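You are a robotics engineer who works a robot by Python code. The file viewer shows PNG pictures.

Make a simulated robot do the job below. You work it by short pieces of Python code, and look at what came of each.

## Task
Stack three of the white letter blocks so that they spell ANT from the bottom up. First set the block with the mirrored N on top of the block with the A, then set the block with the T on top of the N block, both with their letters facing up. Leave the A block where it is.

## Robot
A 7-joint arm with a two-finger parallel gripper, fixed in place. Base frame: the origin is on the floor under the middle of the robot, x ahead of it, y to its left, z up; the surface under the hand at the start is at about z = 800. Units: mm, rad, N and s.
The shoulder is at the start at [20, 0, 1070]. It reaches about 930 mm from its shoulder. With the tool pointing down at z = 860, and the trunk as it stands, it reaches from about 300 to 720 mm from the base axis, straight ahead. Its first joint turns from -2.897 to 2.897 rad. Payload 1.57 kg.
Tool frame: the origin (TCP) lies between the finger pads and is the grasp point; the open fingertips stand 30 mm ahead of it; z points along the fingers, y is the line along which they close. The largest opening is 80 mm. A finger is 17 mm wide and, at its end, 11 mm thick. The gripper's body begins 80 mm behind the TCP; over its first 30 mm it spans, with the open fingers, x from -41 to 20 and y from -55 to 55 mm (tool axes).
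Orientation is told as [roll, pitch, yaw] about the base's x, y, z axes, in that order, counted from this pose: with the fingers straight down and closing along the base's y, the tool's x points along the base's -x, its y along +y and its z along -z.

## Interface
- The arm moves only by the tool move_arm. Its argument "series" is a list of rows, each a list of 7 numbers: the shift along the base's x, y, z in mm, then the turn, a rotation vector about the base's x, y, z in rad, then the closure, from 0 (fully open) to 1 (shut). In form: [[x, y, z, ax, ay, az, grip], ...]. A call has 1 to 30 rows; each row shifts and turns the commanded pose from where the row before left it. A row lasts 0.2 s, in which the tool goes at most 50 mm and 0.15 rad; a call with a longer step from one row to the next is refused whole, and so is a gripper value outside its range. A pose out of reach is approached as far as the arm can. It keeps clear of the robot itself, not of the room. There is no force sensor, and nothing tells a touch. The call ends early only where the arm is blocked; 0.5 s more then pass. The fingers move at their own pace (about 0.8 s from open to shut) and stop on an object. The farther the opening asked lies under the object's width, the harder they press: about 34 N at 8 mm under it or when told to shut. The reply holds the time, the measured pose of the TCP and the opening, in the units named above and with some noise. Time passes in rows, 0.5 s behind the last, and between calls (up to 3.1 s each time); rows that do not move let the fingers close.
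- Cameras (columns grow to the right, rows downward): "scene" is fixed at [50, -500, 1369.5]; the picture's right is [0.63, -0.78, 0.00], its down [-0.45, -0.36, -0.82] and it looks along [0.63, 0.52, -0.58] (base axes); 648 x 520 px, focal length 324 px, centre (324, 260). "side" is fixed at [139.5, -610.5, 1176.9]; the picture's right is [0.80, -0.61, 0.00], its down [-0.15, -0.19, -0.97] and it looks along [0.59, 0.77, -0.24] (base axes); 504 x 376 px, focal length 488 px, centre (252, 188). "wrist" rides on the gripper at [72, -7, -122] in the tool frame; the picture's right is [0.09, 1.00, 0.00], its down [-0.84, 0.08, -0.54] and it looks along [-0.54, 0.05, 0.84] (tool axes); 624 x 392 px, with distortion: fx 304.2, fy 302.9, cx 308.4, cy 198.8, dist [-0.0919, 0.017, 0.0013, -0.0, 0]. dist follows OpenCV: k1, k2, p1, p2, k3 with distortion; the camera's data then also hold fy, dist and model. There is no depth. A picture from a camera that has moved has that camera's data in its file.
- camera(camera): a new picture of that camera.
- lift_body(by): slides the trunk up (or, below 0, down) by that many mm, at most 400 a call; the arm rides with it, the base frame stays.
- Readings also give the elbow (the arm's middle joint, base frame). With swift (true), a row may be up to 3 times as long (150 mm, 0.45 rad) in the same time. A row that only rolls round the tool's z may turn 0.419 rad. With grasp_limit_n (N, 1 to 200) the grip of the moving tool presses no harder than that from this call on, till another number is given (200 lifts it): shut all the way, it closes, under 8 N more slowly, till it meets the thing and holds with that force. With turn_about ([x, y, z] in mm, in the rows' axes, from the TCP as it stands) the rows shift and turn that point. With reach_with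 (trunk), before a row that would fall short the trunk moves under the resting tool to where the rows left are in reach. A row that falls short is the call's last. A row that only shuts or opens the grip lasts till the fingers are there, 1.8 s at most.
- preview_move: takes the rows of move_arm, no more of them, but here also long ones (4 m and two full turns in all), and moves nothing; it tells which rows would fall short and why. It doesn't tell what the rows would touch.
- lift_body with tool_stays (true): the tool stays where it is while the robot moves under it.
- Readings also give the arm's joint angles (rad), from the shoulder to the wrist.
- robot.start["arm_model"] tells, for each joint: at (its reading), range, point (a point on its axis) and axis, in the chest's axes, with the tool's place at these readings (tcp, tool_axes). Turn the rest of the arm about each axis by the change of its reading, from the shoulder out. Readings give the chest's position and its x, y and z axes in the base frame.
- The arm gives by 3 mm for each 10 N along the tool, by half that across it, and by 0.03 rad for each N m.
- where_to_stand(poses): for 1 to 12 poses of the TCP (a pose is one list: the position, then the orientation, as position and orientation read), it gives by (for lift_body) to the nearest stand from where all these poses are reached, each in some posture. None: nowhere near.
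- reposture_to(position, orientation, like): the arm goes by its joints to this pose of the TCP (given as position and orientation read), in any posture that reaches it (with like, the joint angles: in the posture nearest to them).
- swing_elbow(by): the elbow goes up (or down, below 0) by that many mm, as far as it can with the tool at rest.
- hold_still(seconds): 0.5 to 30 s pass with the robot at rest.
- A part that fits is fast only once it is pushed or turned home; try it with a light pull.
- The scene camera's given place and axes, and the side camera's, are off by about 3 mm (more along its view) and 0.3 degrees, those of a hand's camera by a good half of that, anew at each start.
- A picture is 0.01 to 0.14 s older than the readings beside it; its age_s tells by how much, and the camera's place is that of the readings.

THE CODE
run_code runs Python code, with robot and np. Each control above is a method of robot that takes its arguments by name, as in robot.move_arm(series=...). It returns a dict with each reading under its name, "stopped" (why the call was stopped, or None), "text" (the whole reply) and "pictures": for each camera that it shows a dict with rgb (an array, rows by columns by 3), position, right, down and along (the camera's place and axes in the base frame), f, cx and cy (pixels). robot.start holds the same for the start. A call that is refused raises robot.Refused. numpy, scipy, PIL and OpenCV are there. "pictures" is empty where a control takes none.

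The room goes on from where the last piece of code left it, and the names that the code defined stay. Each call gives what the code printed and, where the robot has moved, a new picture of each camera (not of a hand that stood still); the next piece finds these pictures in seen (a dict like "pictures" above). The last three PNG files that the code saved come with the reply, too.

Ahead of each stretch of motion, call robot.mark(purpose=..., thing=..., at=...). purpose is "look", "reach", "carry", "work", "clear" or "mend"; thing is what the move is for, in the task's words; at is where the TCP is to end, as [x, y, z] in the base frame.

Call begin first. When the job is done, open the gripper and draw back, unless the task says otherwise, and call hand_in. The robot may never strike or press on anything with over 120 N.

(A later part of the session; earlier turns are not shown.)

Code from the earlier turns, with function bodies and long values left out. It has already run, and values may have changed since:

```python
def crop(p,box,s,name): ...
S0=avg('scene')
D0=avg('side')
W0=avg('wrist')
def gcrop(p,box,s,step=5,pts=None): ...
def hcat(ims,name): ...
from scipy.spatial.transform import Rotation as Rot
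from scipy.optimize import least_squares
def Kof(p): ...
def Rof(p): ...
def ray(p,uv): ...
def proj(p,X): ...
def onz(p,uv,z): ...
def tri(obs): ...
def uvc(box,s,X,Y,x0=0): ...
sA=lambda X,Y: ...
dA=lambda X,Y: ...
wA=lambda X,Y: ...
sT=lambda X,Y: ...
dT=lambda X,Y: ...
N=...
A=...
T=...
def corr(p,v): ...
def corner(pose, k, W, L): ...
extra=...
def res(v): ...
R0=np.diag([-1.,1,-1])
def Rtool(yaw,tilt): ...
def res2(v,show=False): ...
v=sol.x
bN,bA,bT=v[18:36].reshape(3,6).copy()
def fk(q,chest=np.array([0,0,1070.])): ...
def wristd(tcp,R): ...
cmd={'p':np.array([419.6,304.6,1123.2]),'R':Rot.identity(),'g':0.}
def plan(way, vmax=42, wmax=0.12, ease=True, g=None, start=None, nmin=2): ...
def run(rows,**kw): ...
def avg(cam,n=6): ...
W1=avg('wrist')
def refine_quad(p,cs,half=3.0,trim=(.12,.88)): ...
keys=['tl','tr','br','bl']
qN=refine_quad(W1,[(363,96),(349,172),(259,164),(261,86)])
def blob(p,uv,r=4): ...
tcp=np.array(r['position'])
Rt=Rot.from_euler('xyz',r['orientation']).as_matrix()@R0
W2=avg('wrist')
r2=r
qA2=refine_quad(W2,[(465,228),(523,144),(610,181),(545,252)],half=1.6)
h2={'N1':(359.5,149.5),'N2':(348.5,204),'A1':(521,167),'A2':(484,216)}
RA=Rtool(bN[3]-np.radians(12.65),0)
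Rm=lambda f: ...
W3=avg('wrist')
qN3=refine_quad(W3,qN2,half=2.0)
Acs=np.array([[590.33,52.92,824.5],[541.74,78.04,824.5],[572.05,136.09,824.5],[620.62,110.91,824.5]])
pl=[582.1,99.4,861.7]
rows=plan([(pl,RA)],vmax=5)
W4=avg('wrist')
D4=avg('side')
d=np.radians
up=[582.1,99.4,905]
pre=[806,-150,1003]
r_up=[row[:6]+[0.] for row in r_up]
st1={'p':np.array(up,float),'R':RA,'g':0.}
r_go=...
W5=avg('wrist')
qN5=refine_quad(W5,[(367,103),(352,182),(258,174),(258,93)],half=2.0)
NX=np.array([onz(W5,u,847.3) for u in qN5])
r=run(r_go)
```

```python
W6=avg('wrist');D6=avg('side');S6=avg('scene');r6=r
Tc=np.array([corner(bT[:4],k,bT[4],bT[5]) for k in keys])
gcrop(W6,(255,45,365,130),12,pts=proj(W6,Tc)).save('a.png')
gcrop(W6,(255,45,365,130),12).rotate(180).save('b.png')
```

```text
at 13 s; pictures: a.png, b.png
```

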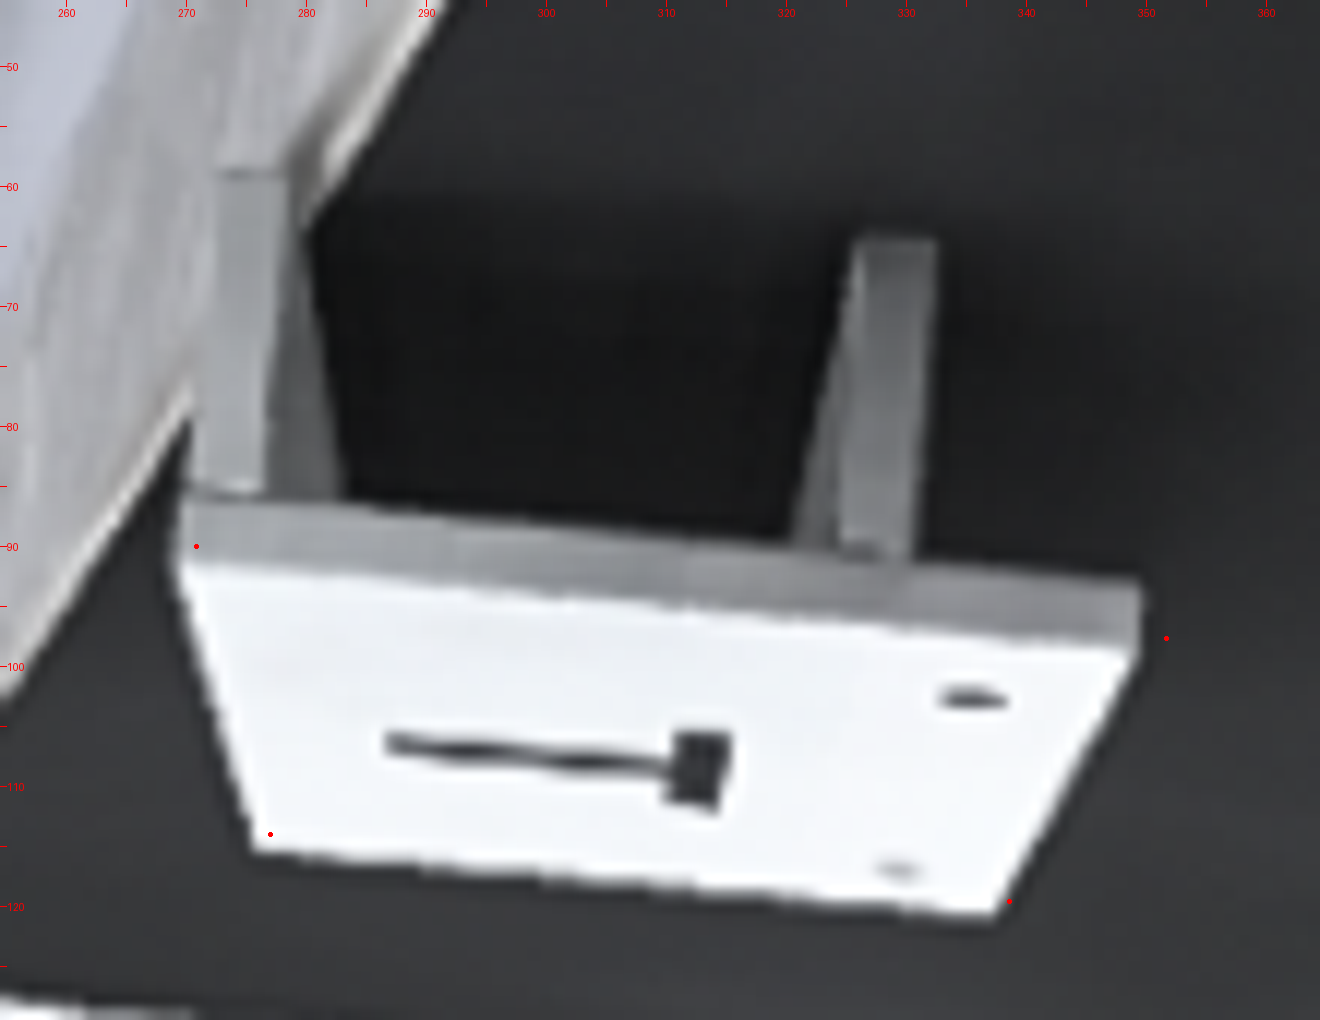

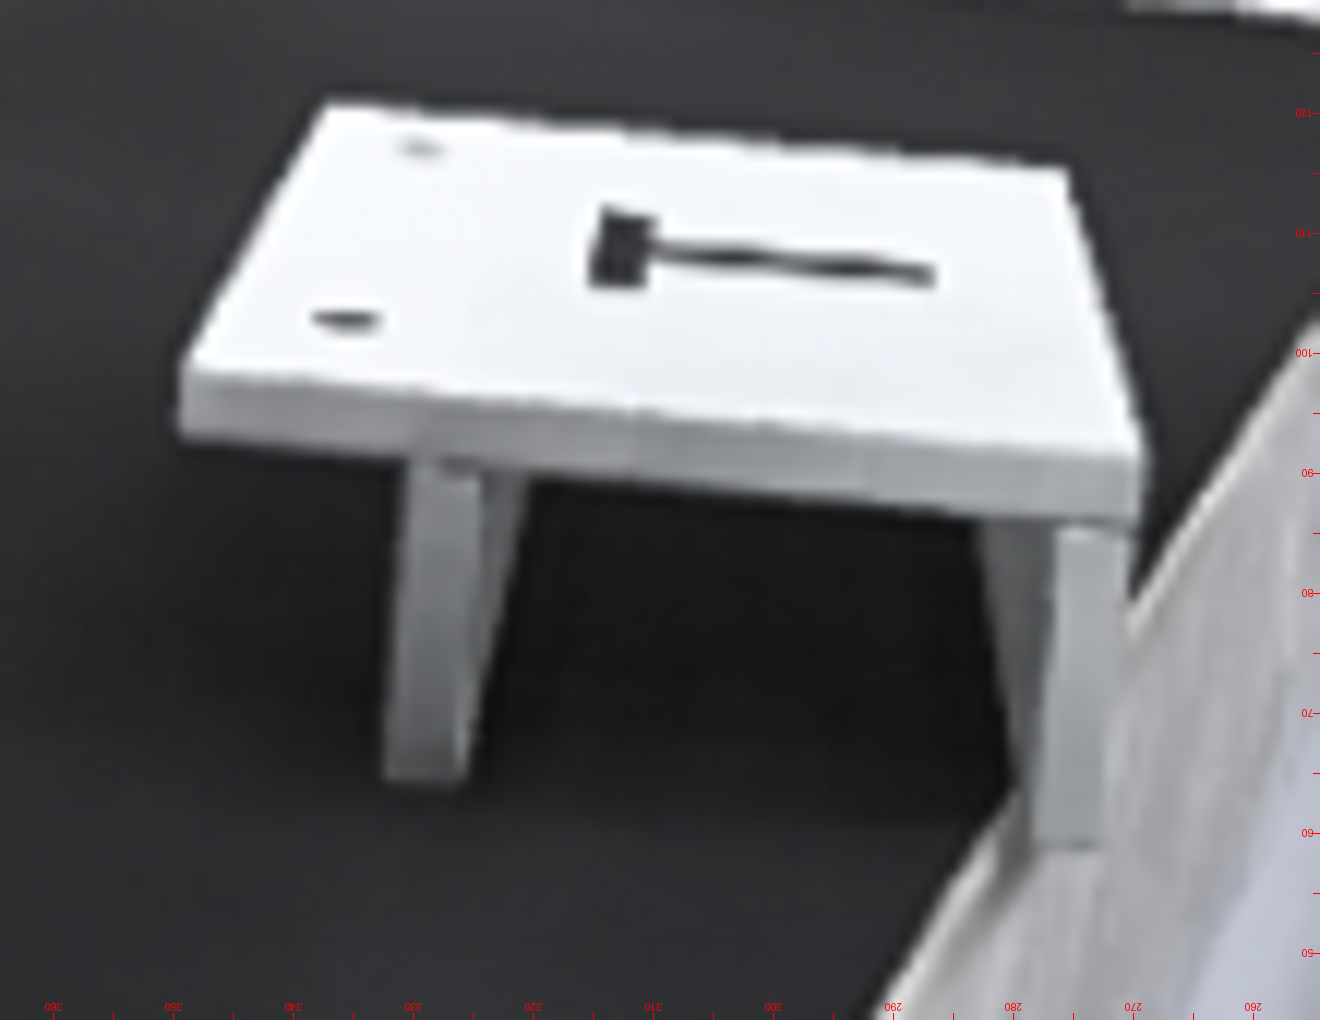

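```python
w6=lambda X,Y:uvc((255,45),12,X,Y)
T2={k:list(o) for k,o in T.items()}
for k,uv in {'tl':w6(1141,651),'tr':w6(994,920),'br':w6(253,851),'bl':w6(173,562)}.items(): T2[k].append((W6,uv))
N2={k:list(o) for k,o in N.items()}
for k,uv in zip(keys,qN): N2[k].append((W1,tuple(uv)))
A2={k:list(o) for k,o in A.items()}
for k,uv in zip(['tl','tr','br','bl'],qA2): A2[k].append((W2,tuple(uv)))
extra2=[list(o) for o in extra]
extra2[5].append((W6,w6(895,238)))
extra2[1].append((W6,(238,125.5)))
extra2.append([(S0,(240+484/5-.5,170+200/5-.5)),(D0,(170+562/4-.5,170+130/4-.5))])
X02=np.array([tri(o)[0] for o in extra2])
def wcorr(p,c):
    R=Rof(p); return corr(p,np.r_[R.T@c[:3],R.T@c[3:6]])
tipobs=[((8.5,-41,30),(231,141)),((-8.5,-41,30),(232,168.5)),((8.5,41,30),(382.7,154)),((-8.5,41,30),(376.8,180))]
def res3(v,show=False):
    cams={id(S0):corr(S0,v[0:6]),id(D0):corr(D0,v[6:12])}
    for p in (W0,W1,W2,W6): cams[id(p)]=wcorr(p,v[12:18])
    r=[]
    for i,(n,B) in enumerate((('N',N2),('A',A2),('T',T2))):
        b=v[18+6*i:24+6*i]
        for k,o in B.items():
            if len(k)!=2: continue
            X=corner(b[:4],k,b[4],b[5])
            e=[(proj(cams[id(p)],X)[0]-uv) for p,uv in o]
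            if show: print(n,k,np.round(e,1).tolist())
            r+=list(np.ravel(e)/0.5)
    for X,o in zip(v[36:].reshape(-1,3),extra2):
        e=[(proj(cams[id(p)],X)[0]-uv) for p,uv in o]
        if show: print(X,np.round(e,1).tolist())
        r+=list(np.ravel(e)/0.8)
    for t,uv in tipobs:
        e=proj(cams[id(W1)],tcp+Rt@np.array(t))[0]-uv; r+=list(e/1.0)
        if show: print('tip',e)
    for i,(sp,sr) in enumerate([(3,.004),(3,.004),(1.7,.0025)]):
        r+=list(v[6*i:6*i+3]/sp)+list(v[6*i+3:6*i+6]/sr)
    return np.array(r)
tcp=np.array([543.6,-28.9,895.0]);Rt=Rot.from_euler('xyz',[0.002,-0.001,-0.251]).as_matrix()@R0
v0=np.r_[v[:12],np.zeros(6),v[18:36],X02.ravel()]
sol=least_squares(res3,v0,x_scale='jac');v3=sol.x
sd=np.sqrt(np.diag(np.linalg.inv(sol.jac.T@sol.jac)))
print(sol.cost,len(sol.fun));res3(v3,True)
print(v3[:18].reshape(3,6)*[1,1,1,57.3,57.3,57.3]);print(v3[18:36].reshape(3,6)*[1,1,1,57.3,1,1]);print(sd[18:36].reshape(3,6)*[1,1,1,57.3,1,1])
```

```text
17.65466886392386 164
N tl [[-0.1, -0.4], [-0.4, -0.0], [-0.5, 0.3], [0.2, -0.3]]
N tr [[-0.1, 0.2], [0.0, 0.2], [0.2, -0.2], [-0.2, 0.3]]
N br [[-0.4, 0.2], [-0.0, 0.3], [0.2, -0.3], [-0.1, 0.1]]
N bl [[-0.2, 0.2], [-0.4, -0.1], [0.1, -0.7], [-0.0, 0.8]]
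A tr [[0.0, -0.3], [0.4, -0.1], [0.0, 0.4], [0.1, -0.1]]
A tl [[0.2, -0.2], [0.2, 0.1], [0.3, -0.1], [-0.2, -0.2]]
A bl [[0.1, 0.2], [0.2, 0.0], [0.1, -0.1]]
A br [[0.4, 0.0], [0.4, -0.4], [-0.2, -0.1], [0.2, -0.1]]
T tl [[0.3, 0.2], [-0.1, -0.3], [0.2, 0.1]]
T tr [[0.4, -0.1], [-0.2, 0.0], [-0.2, -0.3]]
T br [[0.0, -0.3], [-0.0, -0.2], [0.2, -0.1]]
T bl [[-0.2, 0.0], [0.2, 0.1], [-0.1, -0.0]]
[ 795.78 -150.85  917.78] [[-0.4, 0.3], [0.2, -0.2]]
[1113.85 -152.59  923.25] [[-0.1, 0.5], [0.2, 0.6], [0.1, 0.6]]
[592.77 227.88 923.37] [[-0.5, -0.2], [-0.2, 0.7], [-0.2, 0.4]]
[682.72  95.41 801.04] [[0.1, -0.1], [-0.0, 0.0]]
[511.38 -47.64 798.29] [[-0.2, 0.2], [0.1, -0.1]]
[ 866.83 -119.76  917.9 ] [[-0.0, -0.9], [-0.2, 0.1], [-0.1, -0.2]]
[ 815.29 -180.5   824.71] [[0.8, 0.1], [-0.4, 0.0], [0.1, 0.1]]
[ 756.03 -202.41  823.76] [[0.1, 0.1], [-0.1, 0.1], [-0.0, 0.2]]
[ 776.53 -251.24  825.25] [[-0.1, 0.5], [-0.1, 0.0], [-0.1, 0.5]]
[778.21  41.62 922.52] [[-0.2, 0.1], [0.1, -0.1]]
tip [ 0.35 -0.33]
tip [0.48 0.33]
tip [-0.17 -0.37]
tip [-0.72  0.5 ]
[[-1.61 -0.33  1.94  0.2  -0.   -0.27]
 [ 0.51  1.68 -1.8  -0.09  0.02 -0.14]
 [ 0.87  0.09 -0.8   0.02  0.06 -0.05]]
[[ 541.87  -27.85  823.9   -14.77   54.31   64.02]
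 [ 581.79   96.72  823.9   152.54   55.25   66.23]
 [ 896.89 -122.5   942.61   17.69   66.09   54.68]]
[[0.45 0.32 0.8  0.21 0.33 0.34]
 [0.52 0.52 0.75 0.2  0.32 0.43]
 [3.04 1.1  0.92 0.31 1.37 0.72]]
at 13 s; pictures: none, as the robot has not moved
```

```python
bT=v3[30:36].copy(); cWl=v3[12:18].copy()
hT=np.array([np.cos(bT[3]),np.sin(bT[3]),0]); lT=np.array([-hT[1],hT[0],0])
gT=np.r_[bT[:2],bT[2]+3.5]-21.6*hT+1.0*lT
RT=Rtool(bT[3],d(67))
mid=gT-42*hT+[0,0,26]
rows=plan([(mid,Rtool(bT[3],d(65))),(gT,RT)],vmax=22)
print(gT,len(rows),robot.preview_move(series=rows)['text'])
robot.mark(purpose='reach',thing='block with the T',at=[float(x) for x in gT])
r=run(rows)
```

```text
[ 876.01 -128.11  946.11] 6 every row is in reach
clock: 14.8
position: [876.6, -128.2, 946.1]
orientation: [0.005, -1.167, 0.3]
width: 80.2
joint angles: [0.531, 1.456, 0.983, 0.616, -0.01, 0.353, -1.1]
elbow: [348.3, -155.4, 1092.1]
joints allow a turn about the tool's z of: [4.538, -2.269]
trunk travel left (down, up): [-250.0, 230.0]
chest position: [0.4, -1.4, 1070.5]
chest axes: [[1.0, 0.0, 0.0001], [0.0, 1.0, 0.0001], [-0.0001, -0.0001, 1.0]]
cmd [ 876.01 -128.11  946.11] [0.0, -1.169, 0.309]
at 15 s; pictures: scene, wrist, side
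```

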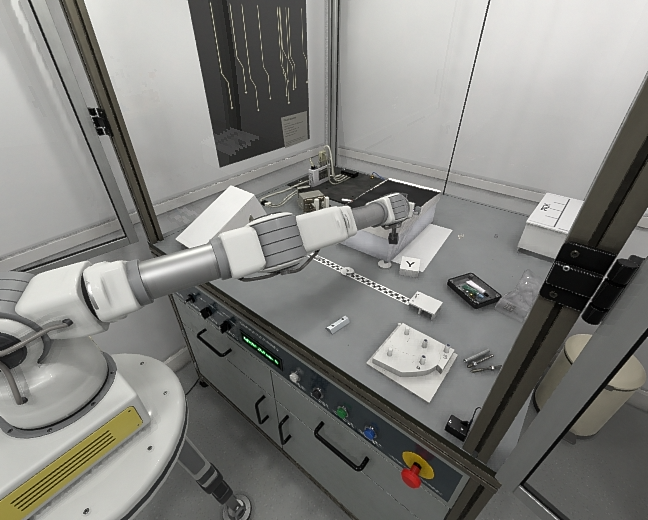

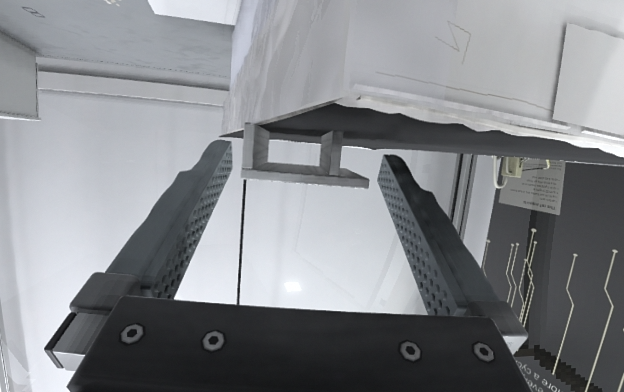

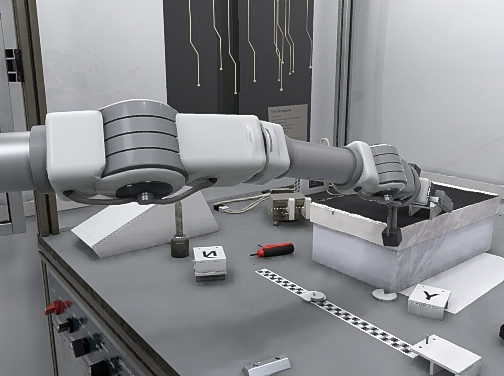

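```python
W7=avg('wrist');D7=avg('side');r7=r
Tc=np.array([corner(bT[:4],k,bT[4],bT[5]) for k in keys]);Tb=Tc-[0,0,4];Tf=Tc-[0,0,23.2]
W7c=wcorr(W7,cWl)
gcrop(W7,(210,105,410,205),7,step=10,pts=proj(W7c,np.r_[Tc,Tb,Tf])).save('a.png')
gcrop(D7,(375,165,465,255),10,pts=proj(corr(D7,v3[6:12]),Tc)).save('b.png')
```

```text
at 15 s; pictures: a.png, b.png
```

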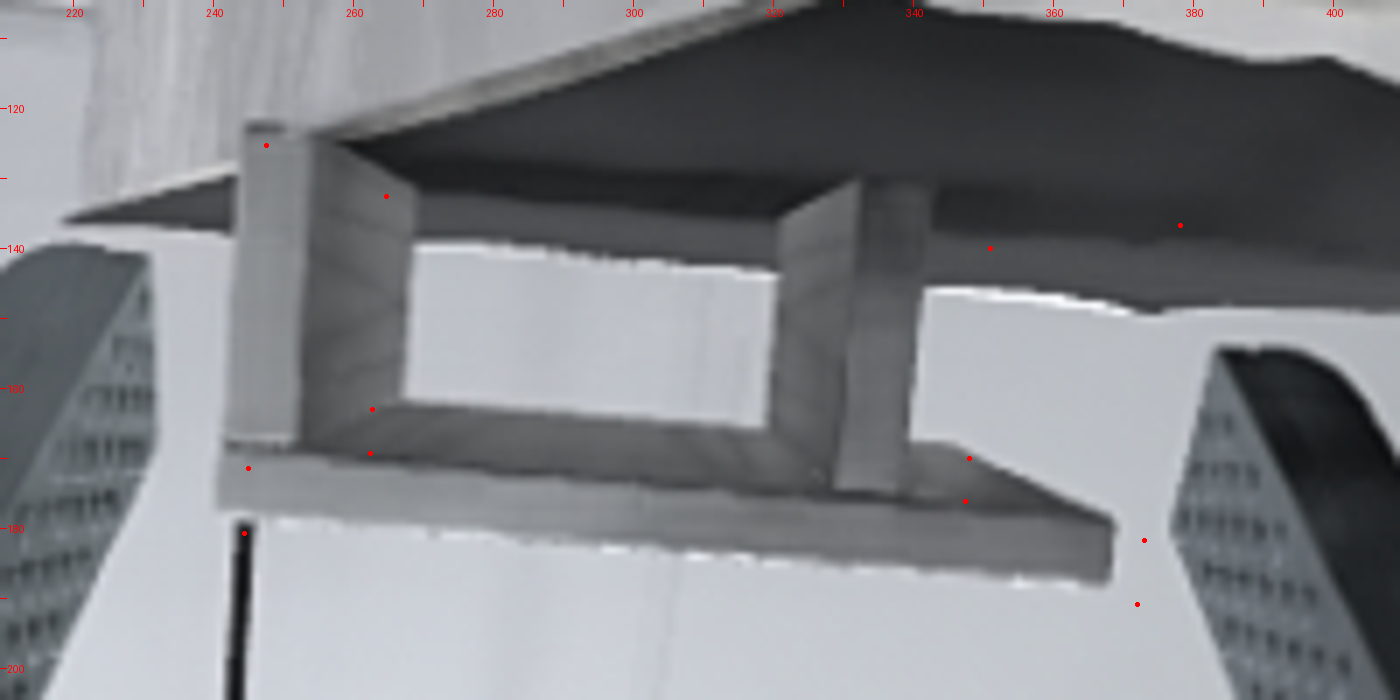

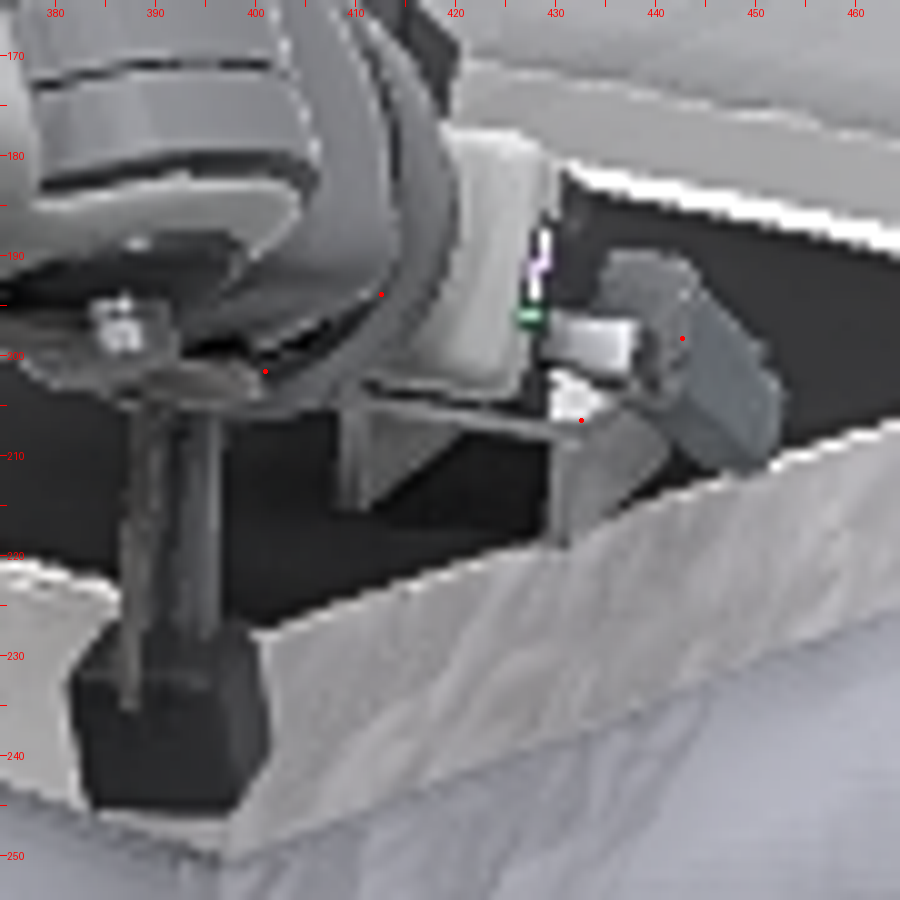

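```python
r=run([[0,0,0,0,0,0,1.]],grasp_limit_n=18)
W8=avg('wrist');r8=r
gcrop(W8,(210,105,410,205),7,step=10).save('a.png')
```

```text
clock: 16.4
position: [876.8, -128.1, 946.4]
orientation: [0.005, -1.167, 0.298]
width: 53.8
joint angles: [0.529, 1.456, 0.983, 0.614, -0.01, 0.353, -1.098]
elbow: [348.3, -155.4, 1092.1]
joints allow a turn about the tool's z of: [4.538, -2.269]
trunk travel left (down, up): [-250.0, 230.0]
chest position: [0.4, -1.4, 1070.5]
chest axes: [[1.0, 0.0, 0.0], [0.0, 1.0, 0.0], [0.0, 0.0, 1.0]]
cmd [ 876.01 -128.11  946.11] [0.0, -1.169, 0.309]
at 16 s; pictures: scene, wrist, side, a.png
```

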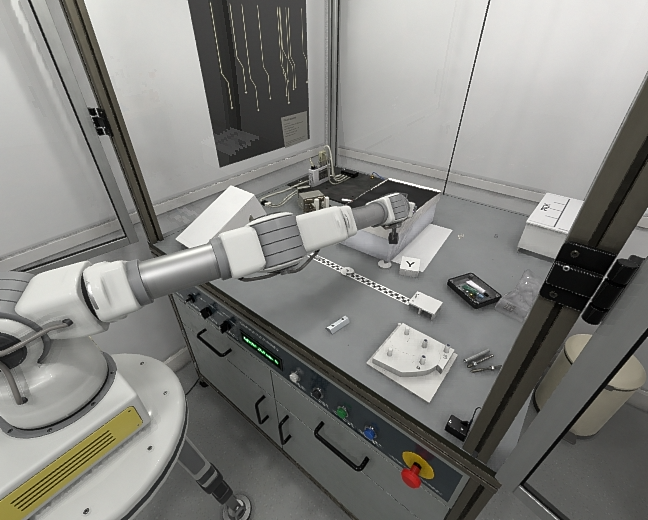

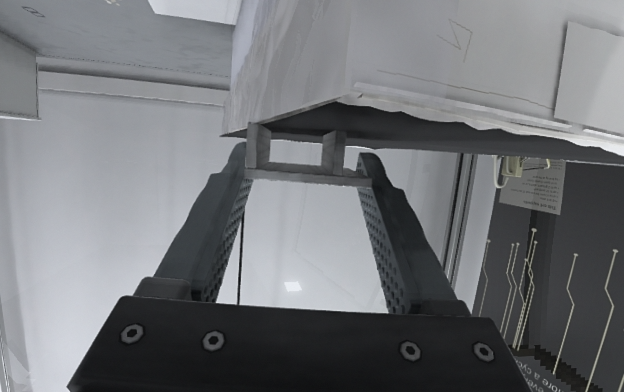

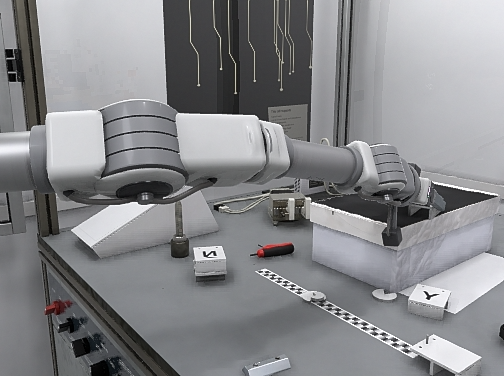

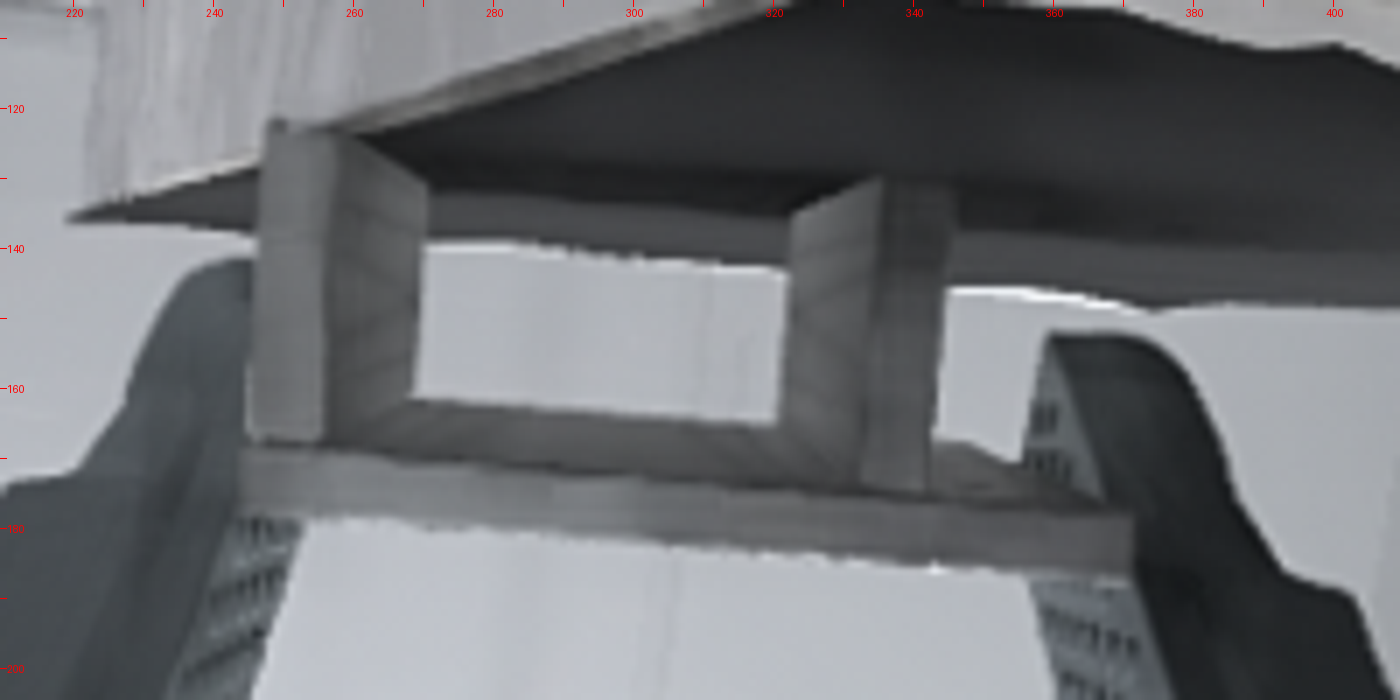

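```python
W8c=wcorr(W8,cWl)
def fitT(p,obs,x0,Wd=54.3):
    # block frame: a along legs (away), b lateral (+ toward overhang), c up; origin top centre
    def model(x):
        L,H,th,b1,b2,b3,b4,ins=x[6:]
        return {'ptr':(-L/2,Wd/2,0),'pbr':(-L/2,Wd/2,-th),'ptl':(-L/2,-Wd/2,0),'f1o':(-L/2+ins,b1,-H),'f1i':(-L/2+ins,b2,-H),'f2i':(-L/2+ins,b3,-H),'f2o':(-L/2+ins,b4,-H),
        'g1':(L/2-ins,b2,-H),'g2':(L/2-ins,b3,-H),'t1':(L/2-ins,b2,-th),'t2':(L/2-ins,b3,-th),'u1':(-L/2+ins,b2,-th),'u2':(-L/2+ins,b3,-th)}
    def rs(x):
        m=model(x);R=Rot.from_euler('xyz',x[3:6]);r=[]
        for k,uv in obs.items(): r+=list((proj(p,x[:3]+R.apply(m[k]))[0]-uv)/.5)
        r+=[(x[6]-66)/1.5,(x[13]-1)/.7]
        return r
    s=least_squares(rs,x0,x_scale='jac');return s.x,s.cost
w8=lambda X,Y:uvc((210,105),7,X,Y)
obs8={'ptr':w8(1131,578),'pbr':w8(1134,512),'f1o':w8(266,119),'f1i':w8(333,127),'f2i':w8(882,176),'f2o':w8(955,182),'g1':w8(428,183),'g2':w8(792,213),'t1':w8(413,398),'t2':w8(779,426),'u1':w8(321,446),'u2':w8(861,489),'ptl':w8(236,509)}
xT,c=fitT(W8c,obs8,np.r_[bT[:3],0,0,bT[3],66,23,4,-26.5,-22,12,16,1])
print(c,xT,np.degrees(xT[3:6]))
R8=Rot.from_euler('xyz',r8['orientation']);p8=np.array(r8['position'])
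Toff=R8.inv().apply(xT[:3]-p8);Trel=R8.inv()*Rot.from_euler('xyz',xT[3:6])
print('offset',Rot.from_euler('z',-0.298).apply(xT[:3]-p8))
W5c=wcorr(W5,cWl);NX=np.array([onz(W5c,u,847.0) for u in qN5]);print(NX.mean(0),np.degrees(np.arctan2(*(NX[1]-NX[0]+NX[2]-NX[3])[1::-1])))
print('post',onz(W0,(455,88),800),onz(S0,(155,240),800),'wedge',onz(W0,(309,87),800),onz(W0,(401,97),800))
print('door',tri([(W0,(497,62)),(S0,(136,243))]))
```

```text
4.414437993771612 [ 896.51 -123.33  941.34   -0.     -0.      0.3    65.78   23.02    4.03  -26.8   -22.62   10.09   14.26    1.11] [-0.08 -0.02 17.46]
offset [20.24 -1.23 -5.06]
[584.6   99.12 847.  ] -26.668824302267243
post [423.33 516.82 800.  ] [407.76 519.1  800.  ] wedge [444.77 306.84 800.  ] [445.38 440.99 800.  ]
door (array([375.25, 580.74, 780.7 ]), [[3.6, -4.3], [2.4, -0.3]])
at 16 s; pictures: none, as the robot has not moved
```

```python
yP=-0.471
RP=Rtool(yP,d(67))
plT=np.array([566.2,108.5,875.1])
Ry=lambda f:Rtool(bT[3]+(yP-bT[3])*f,d(67))
way1=[(gT+[-3,1,18],Ry(0)),([845,-118,985],Ry(.04)),([745,-45,985],Ry(.36)),([640,45,955],Ry(.75))]
way2=[([578,100,915],Ry(.98)),(plT+[0,0,14],RP)]
rows_all=plan(way1+way2,vmax=34,wmax=.085)
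print(len(rows_all),robot.preview_move(series=rows_all)['text'])
rows=plan(way1,vmax=34,wmax=.085)
robot.mark(purpose='carry',thing='block with the T',at=[float(x) for x in plT])
r=run(rows)
```

```text
15 every row is in reach
clock: 19.0
position: [638.4, 45.1, 954.3]
orientation: [-0.004, -1.171, -0.268]
width: 53.6
joint angles: [0.367, 0.838, 0.763, 2.016, 0.684, -1.091, -0.759]
elbow: [295.0, -77.6, 1293.5]
joints allow a turn about the tool's z of: [4.887, -5.585]
trunk travel left (down, up): [-250.0, 230.0]
chest position: [0.4, -1.4, 1070.2]
chest axes: [[1.0, 0.0, 0.0], [0.0, 1.0, 0.0], [0.0, 0.0, 1.0]]
cmd [640.  45. 955.] [0.0, -1.169, -0.276]
at 19 s; pictures: scene, wrist, side
```

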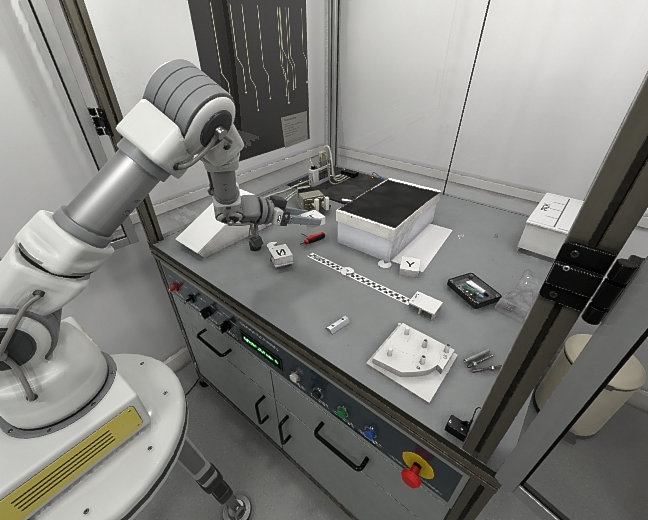

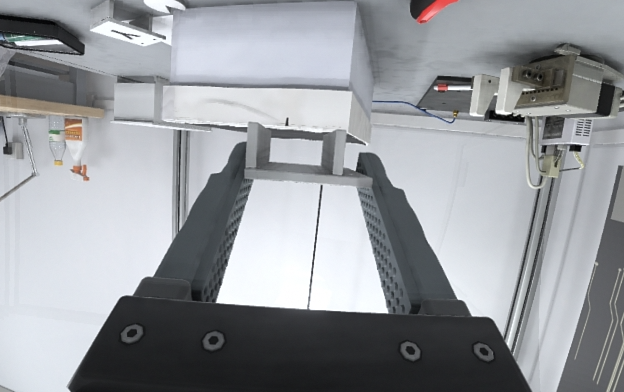

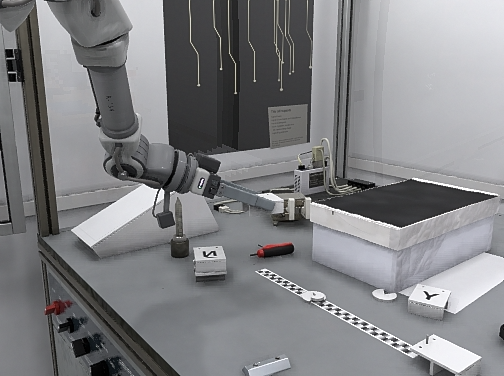

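```python
rows=plan([([580,98,918],Ry(.98)),(plT+[0,0,14],RP)],vmax=28,wmax=.085)
print(len(rows),robot.preview_move(series=rows)['text'])
r=run(rows)
W9=avg('wrist');D9=avg('side');S9=avg('scene');r9=r
W9c=wcorr(W9,cWl)
gcrop(W9,(210,25,410,205),6,step=10,pts=proj(W9c,NX)).save('a.png')
hcat([gcrop(D9,(170,205,250,290),9),gcrop(S9,(250,215,310,275),11)],'b.png')
```

```text
6 every row is in reach
clock: 20.6
position: [566.0, 106.5, 888.5]
orientation: [0.004, -1.172, -0.473]
width: 53.6
joint angles: [0.119, 1.016, 0.761, 2.046, 0.881, -1.499, -0.593]
elbow: [339.7, -14.1, 1238.2]
joints allow a turn about the tool's z of: [4.538, -2.618]
trunk travel left (down, up): [-250.0, 230.0]
chest position: [0.4, -1.3, 1070.7]
chest axes: [[1.0, 0.0, 0.0], [0.0, 1.0, -0.0001], [0.0, 0.0001, 1.0]]
cmd [566.2 108.5 889.1] [0.0, -1.169, -0.471]
at 21 s; pictures: scene, wrist, side, a.png, b.png
```

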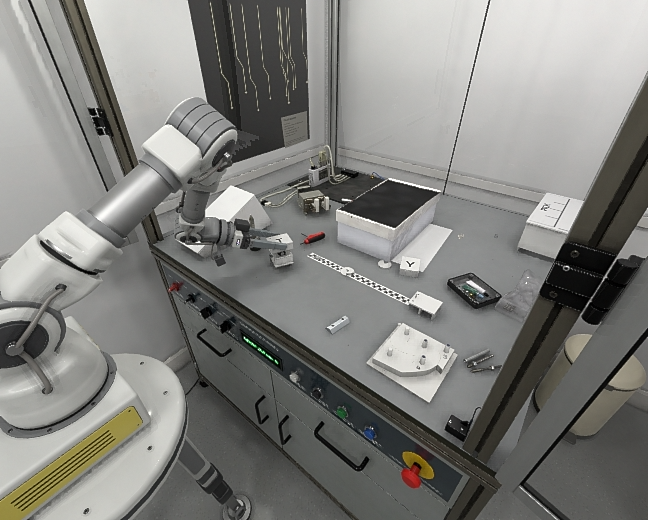

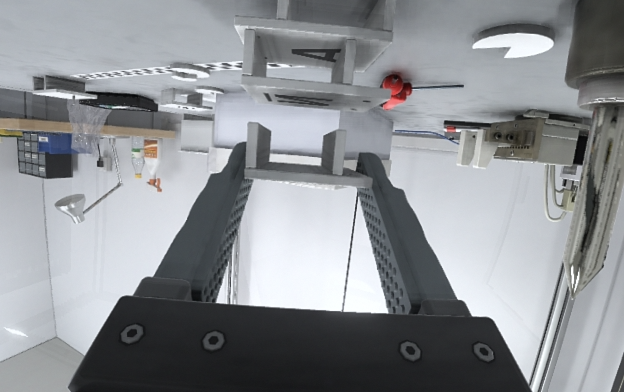

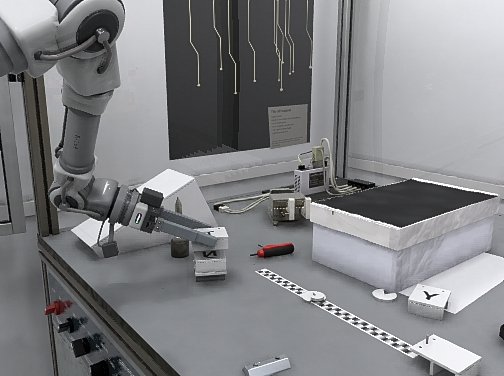

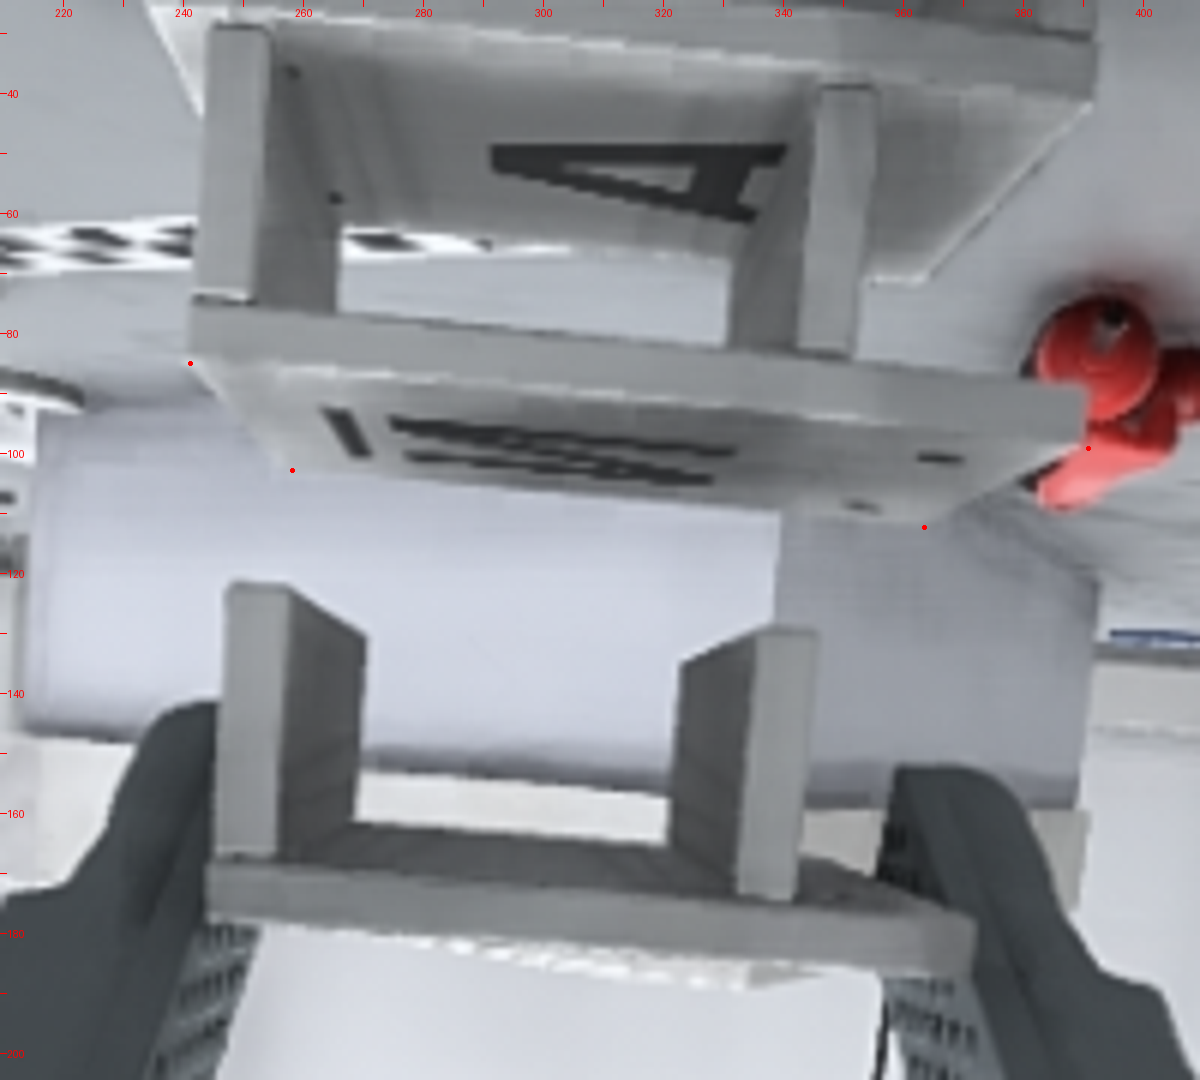

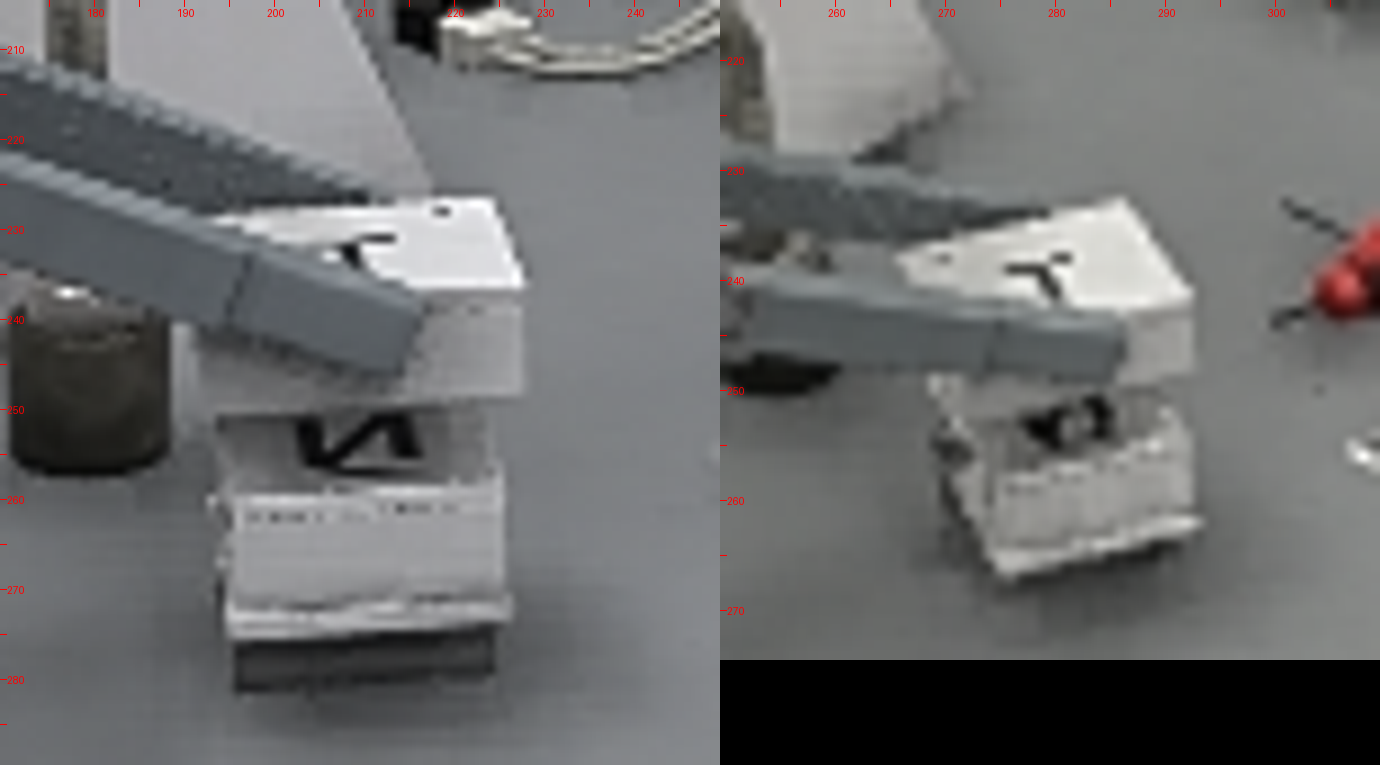

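```python
w9=lambda X,Y:uvc((210,25),6,X,Y)
obs9={'ptr':w9(972,970),'pbr':w9(976,917),'f1o':w9(227,581),'f1i':w9(290,586),'f2i':w9(757,626),'f2o':w9(819,631),'g1':w9(368,637),'g2':w9(680,663),'t1':w9(354,821),'t2':w9(667,846),'u1':w9(277,859),'u2':w9(738,897),'ptl':w9(203,915)}
x0=xT.copy();x0[:6]=[584,99,884,0,0,-.47]
xT9,c=fitT(W9c,obs9,x0);print(c,xT9,np.degrees(xT9[3:6]))
oN={'bl':w9(189,358),'tl':w9(1086,441),'tr':w9(921,523),'br':w9(292,470)}
def rsN(x): return np.ravel([proj(W9c,corner(x,k,54.2,64.0))[0]-uv for k,uv in oN.items()])
s=least_squares(rsN,[584,99,847,-.47]);print(s.cost,s.x,np.degrees(s.x[3]))
dd=s.x[:3]-xT9[:3]+[0,0,23.0];print('to go',dd,Rot.from_euler('z',-yP).apply(dd))
```

```text
2.3880907276134034 [581.59  99.31 885.73  -0.    -0.01  -0.47  65.63  22.97   3.96 -26.91 -22.5   10.    14.15   1.25] [ -0.15  -0.4  -26.85]
0.4737210458352976 [582.34  99.86 846.98  -0.46] -26.62286695500846
to go [  0.75   0.55 -15.75] [  0.42   0.83 -15.75]
at 21 s; pictures: none, as the robot has not moved
```

```python
def tcp_from_cam(p):
    Rc=Rof(p); Rc0=Rof(W2); Rt0=Rot.from_euler('xyz',r2['orientation']).as_matrix()
    off=Rc0@(np.array(r2['position'])-W2['position'])
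    return p['position']+Rc.T@off, Rot.from_matrix(Rc.T@Rc0@Rt0).as_euler('xyz').round(4).tolist()
for nm,p,rr in (('W6',W6,r6),('W7',W7,r7),('W8',W8,r8),('W9',W9,r9),('seen',seen['wrist'],r9)): print(nm,*tcp_from_cam(p),rr['position'],rr['orientation'])
print(robot.camera(camera='wrist')['text'])
# gap from the side camera: T's near bottom edge against N's near top edge
Dq=corr(D9,v3[6:12])
RT9=Rot.from_euler('xyz',xT9[3:6])
pts=np.array([xT9[:3]+RT9.apply([a,-27,c]) for a in (-32,32) for c in (0,-23)])
gcrop(D9,(180,220,240,285),14,pts=proj(Dq,np.r_[pts,[corner(s.x,k,54.2,64) for k in keys]])).save('a.png')
```

```text
W6 [ 805.34 -150.48 1004.77] [-0.0089, -1.0253, 0.3045] [806.1, -150.8, 1005.2] [-0.01, -1.027, 0.304]
W7 [ 876.62 -129.85  943.99] [0.0043, -1.1661, 0.3041] [876.6, -128.2, 946.1] [0.005, -1.167, 0.3]
W8 [ 876.73 -129.69  944.32] [0.0054, -1.1663, 0.3028] [876.8, -128.1, 946.4] [0.005, -1.167, 0.298]
W9 [563.36 108.28 888.82] [0.0068, -1.1692, -0.4708] [566.0, 106.5, 888.5] [0.004, -1.172, -0.473]
seen [563.36 108.28 888.82] [0.0068, -1.1692, -0.4708] [566.0, 106.5, 888.5] [0.004, -1.172, -0.473]
taken
at 21 s; pictures: a.png
```

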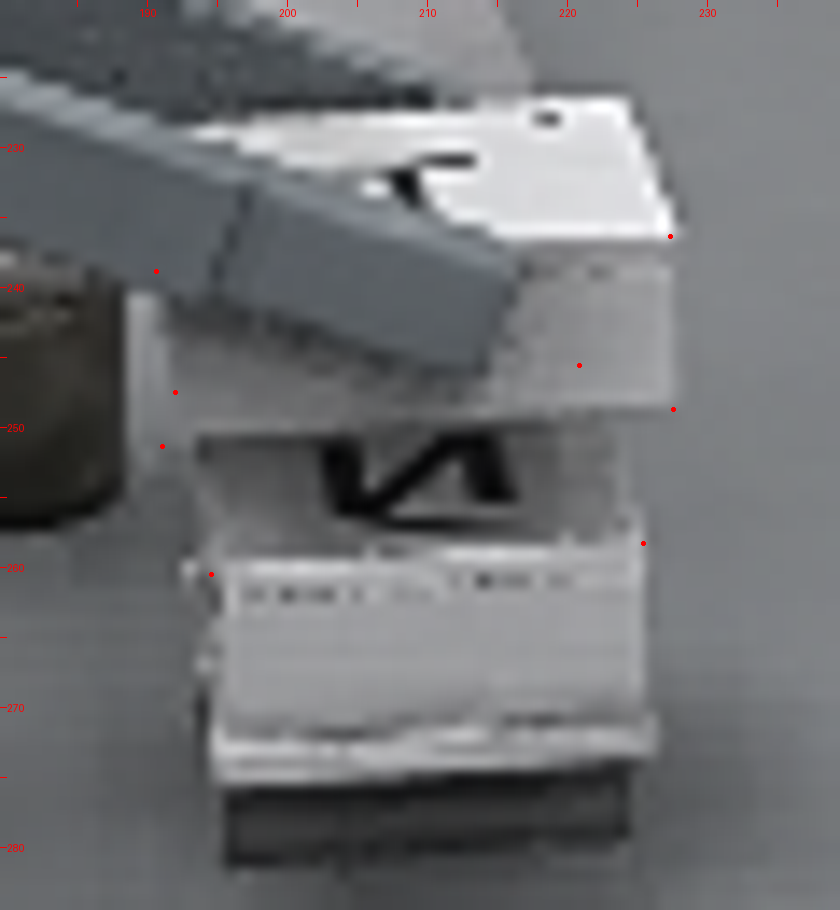

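```python
plT2=cmd['p']+[0.7,0.5,-15.7]
robot.mark(purpose='carry',thing='block with the T',at=[float(x) for x in plT2])
r=run(plan([(plT2,RP)],vmax=6))
W10=avg('wrist');D10=avg('side');r10=r
print(tcp_from_cam(W10))
gcrop(W10,(210,55,410,205),7,step=10).save('a.png')
gcrop(D10,(180,220,240,285),14).save('b.png')
```

```text
clock: 21.8
position: [568.9, 108.5, 874.2]
orientation: [0.002, -1.172, -0.473]
width: 53.6
joint angles: [0.103, 1.051, 0.737, 2.026, 0.862, -1.501, -0.578]
elbow: [348.6, -11.2, 1228.3]
joints allow a turn about the tool's z of: [4.538, -2.793]
trunk travel left (down, up): [-250.0, 230.0]
chest position: [0.3, -1.4, 1070.6]
chest axes: [[1.0, 0.0, 0.0001], [0.0, 1.0, 0.0], [-0.0001, 0.0, 1.0]]
cmd [566.9 109.  873.4] [-0.0, -1.169, -0.471]
(array([566.91, 108.06, 872.41]), [0.0057, -1.1691, -0.4724])
at 22 s; pictures: scene, wrist, side, a.png, b.png
```

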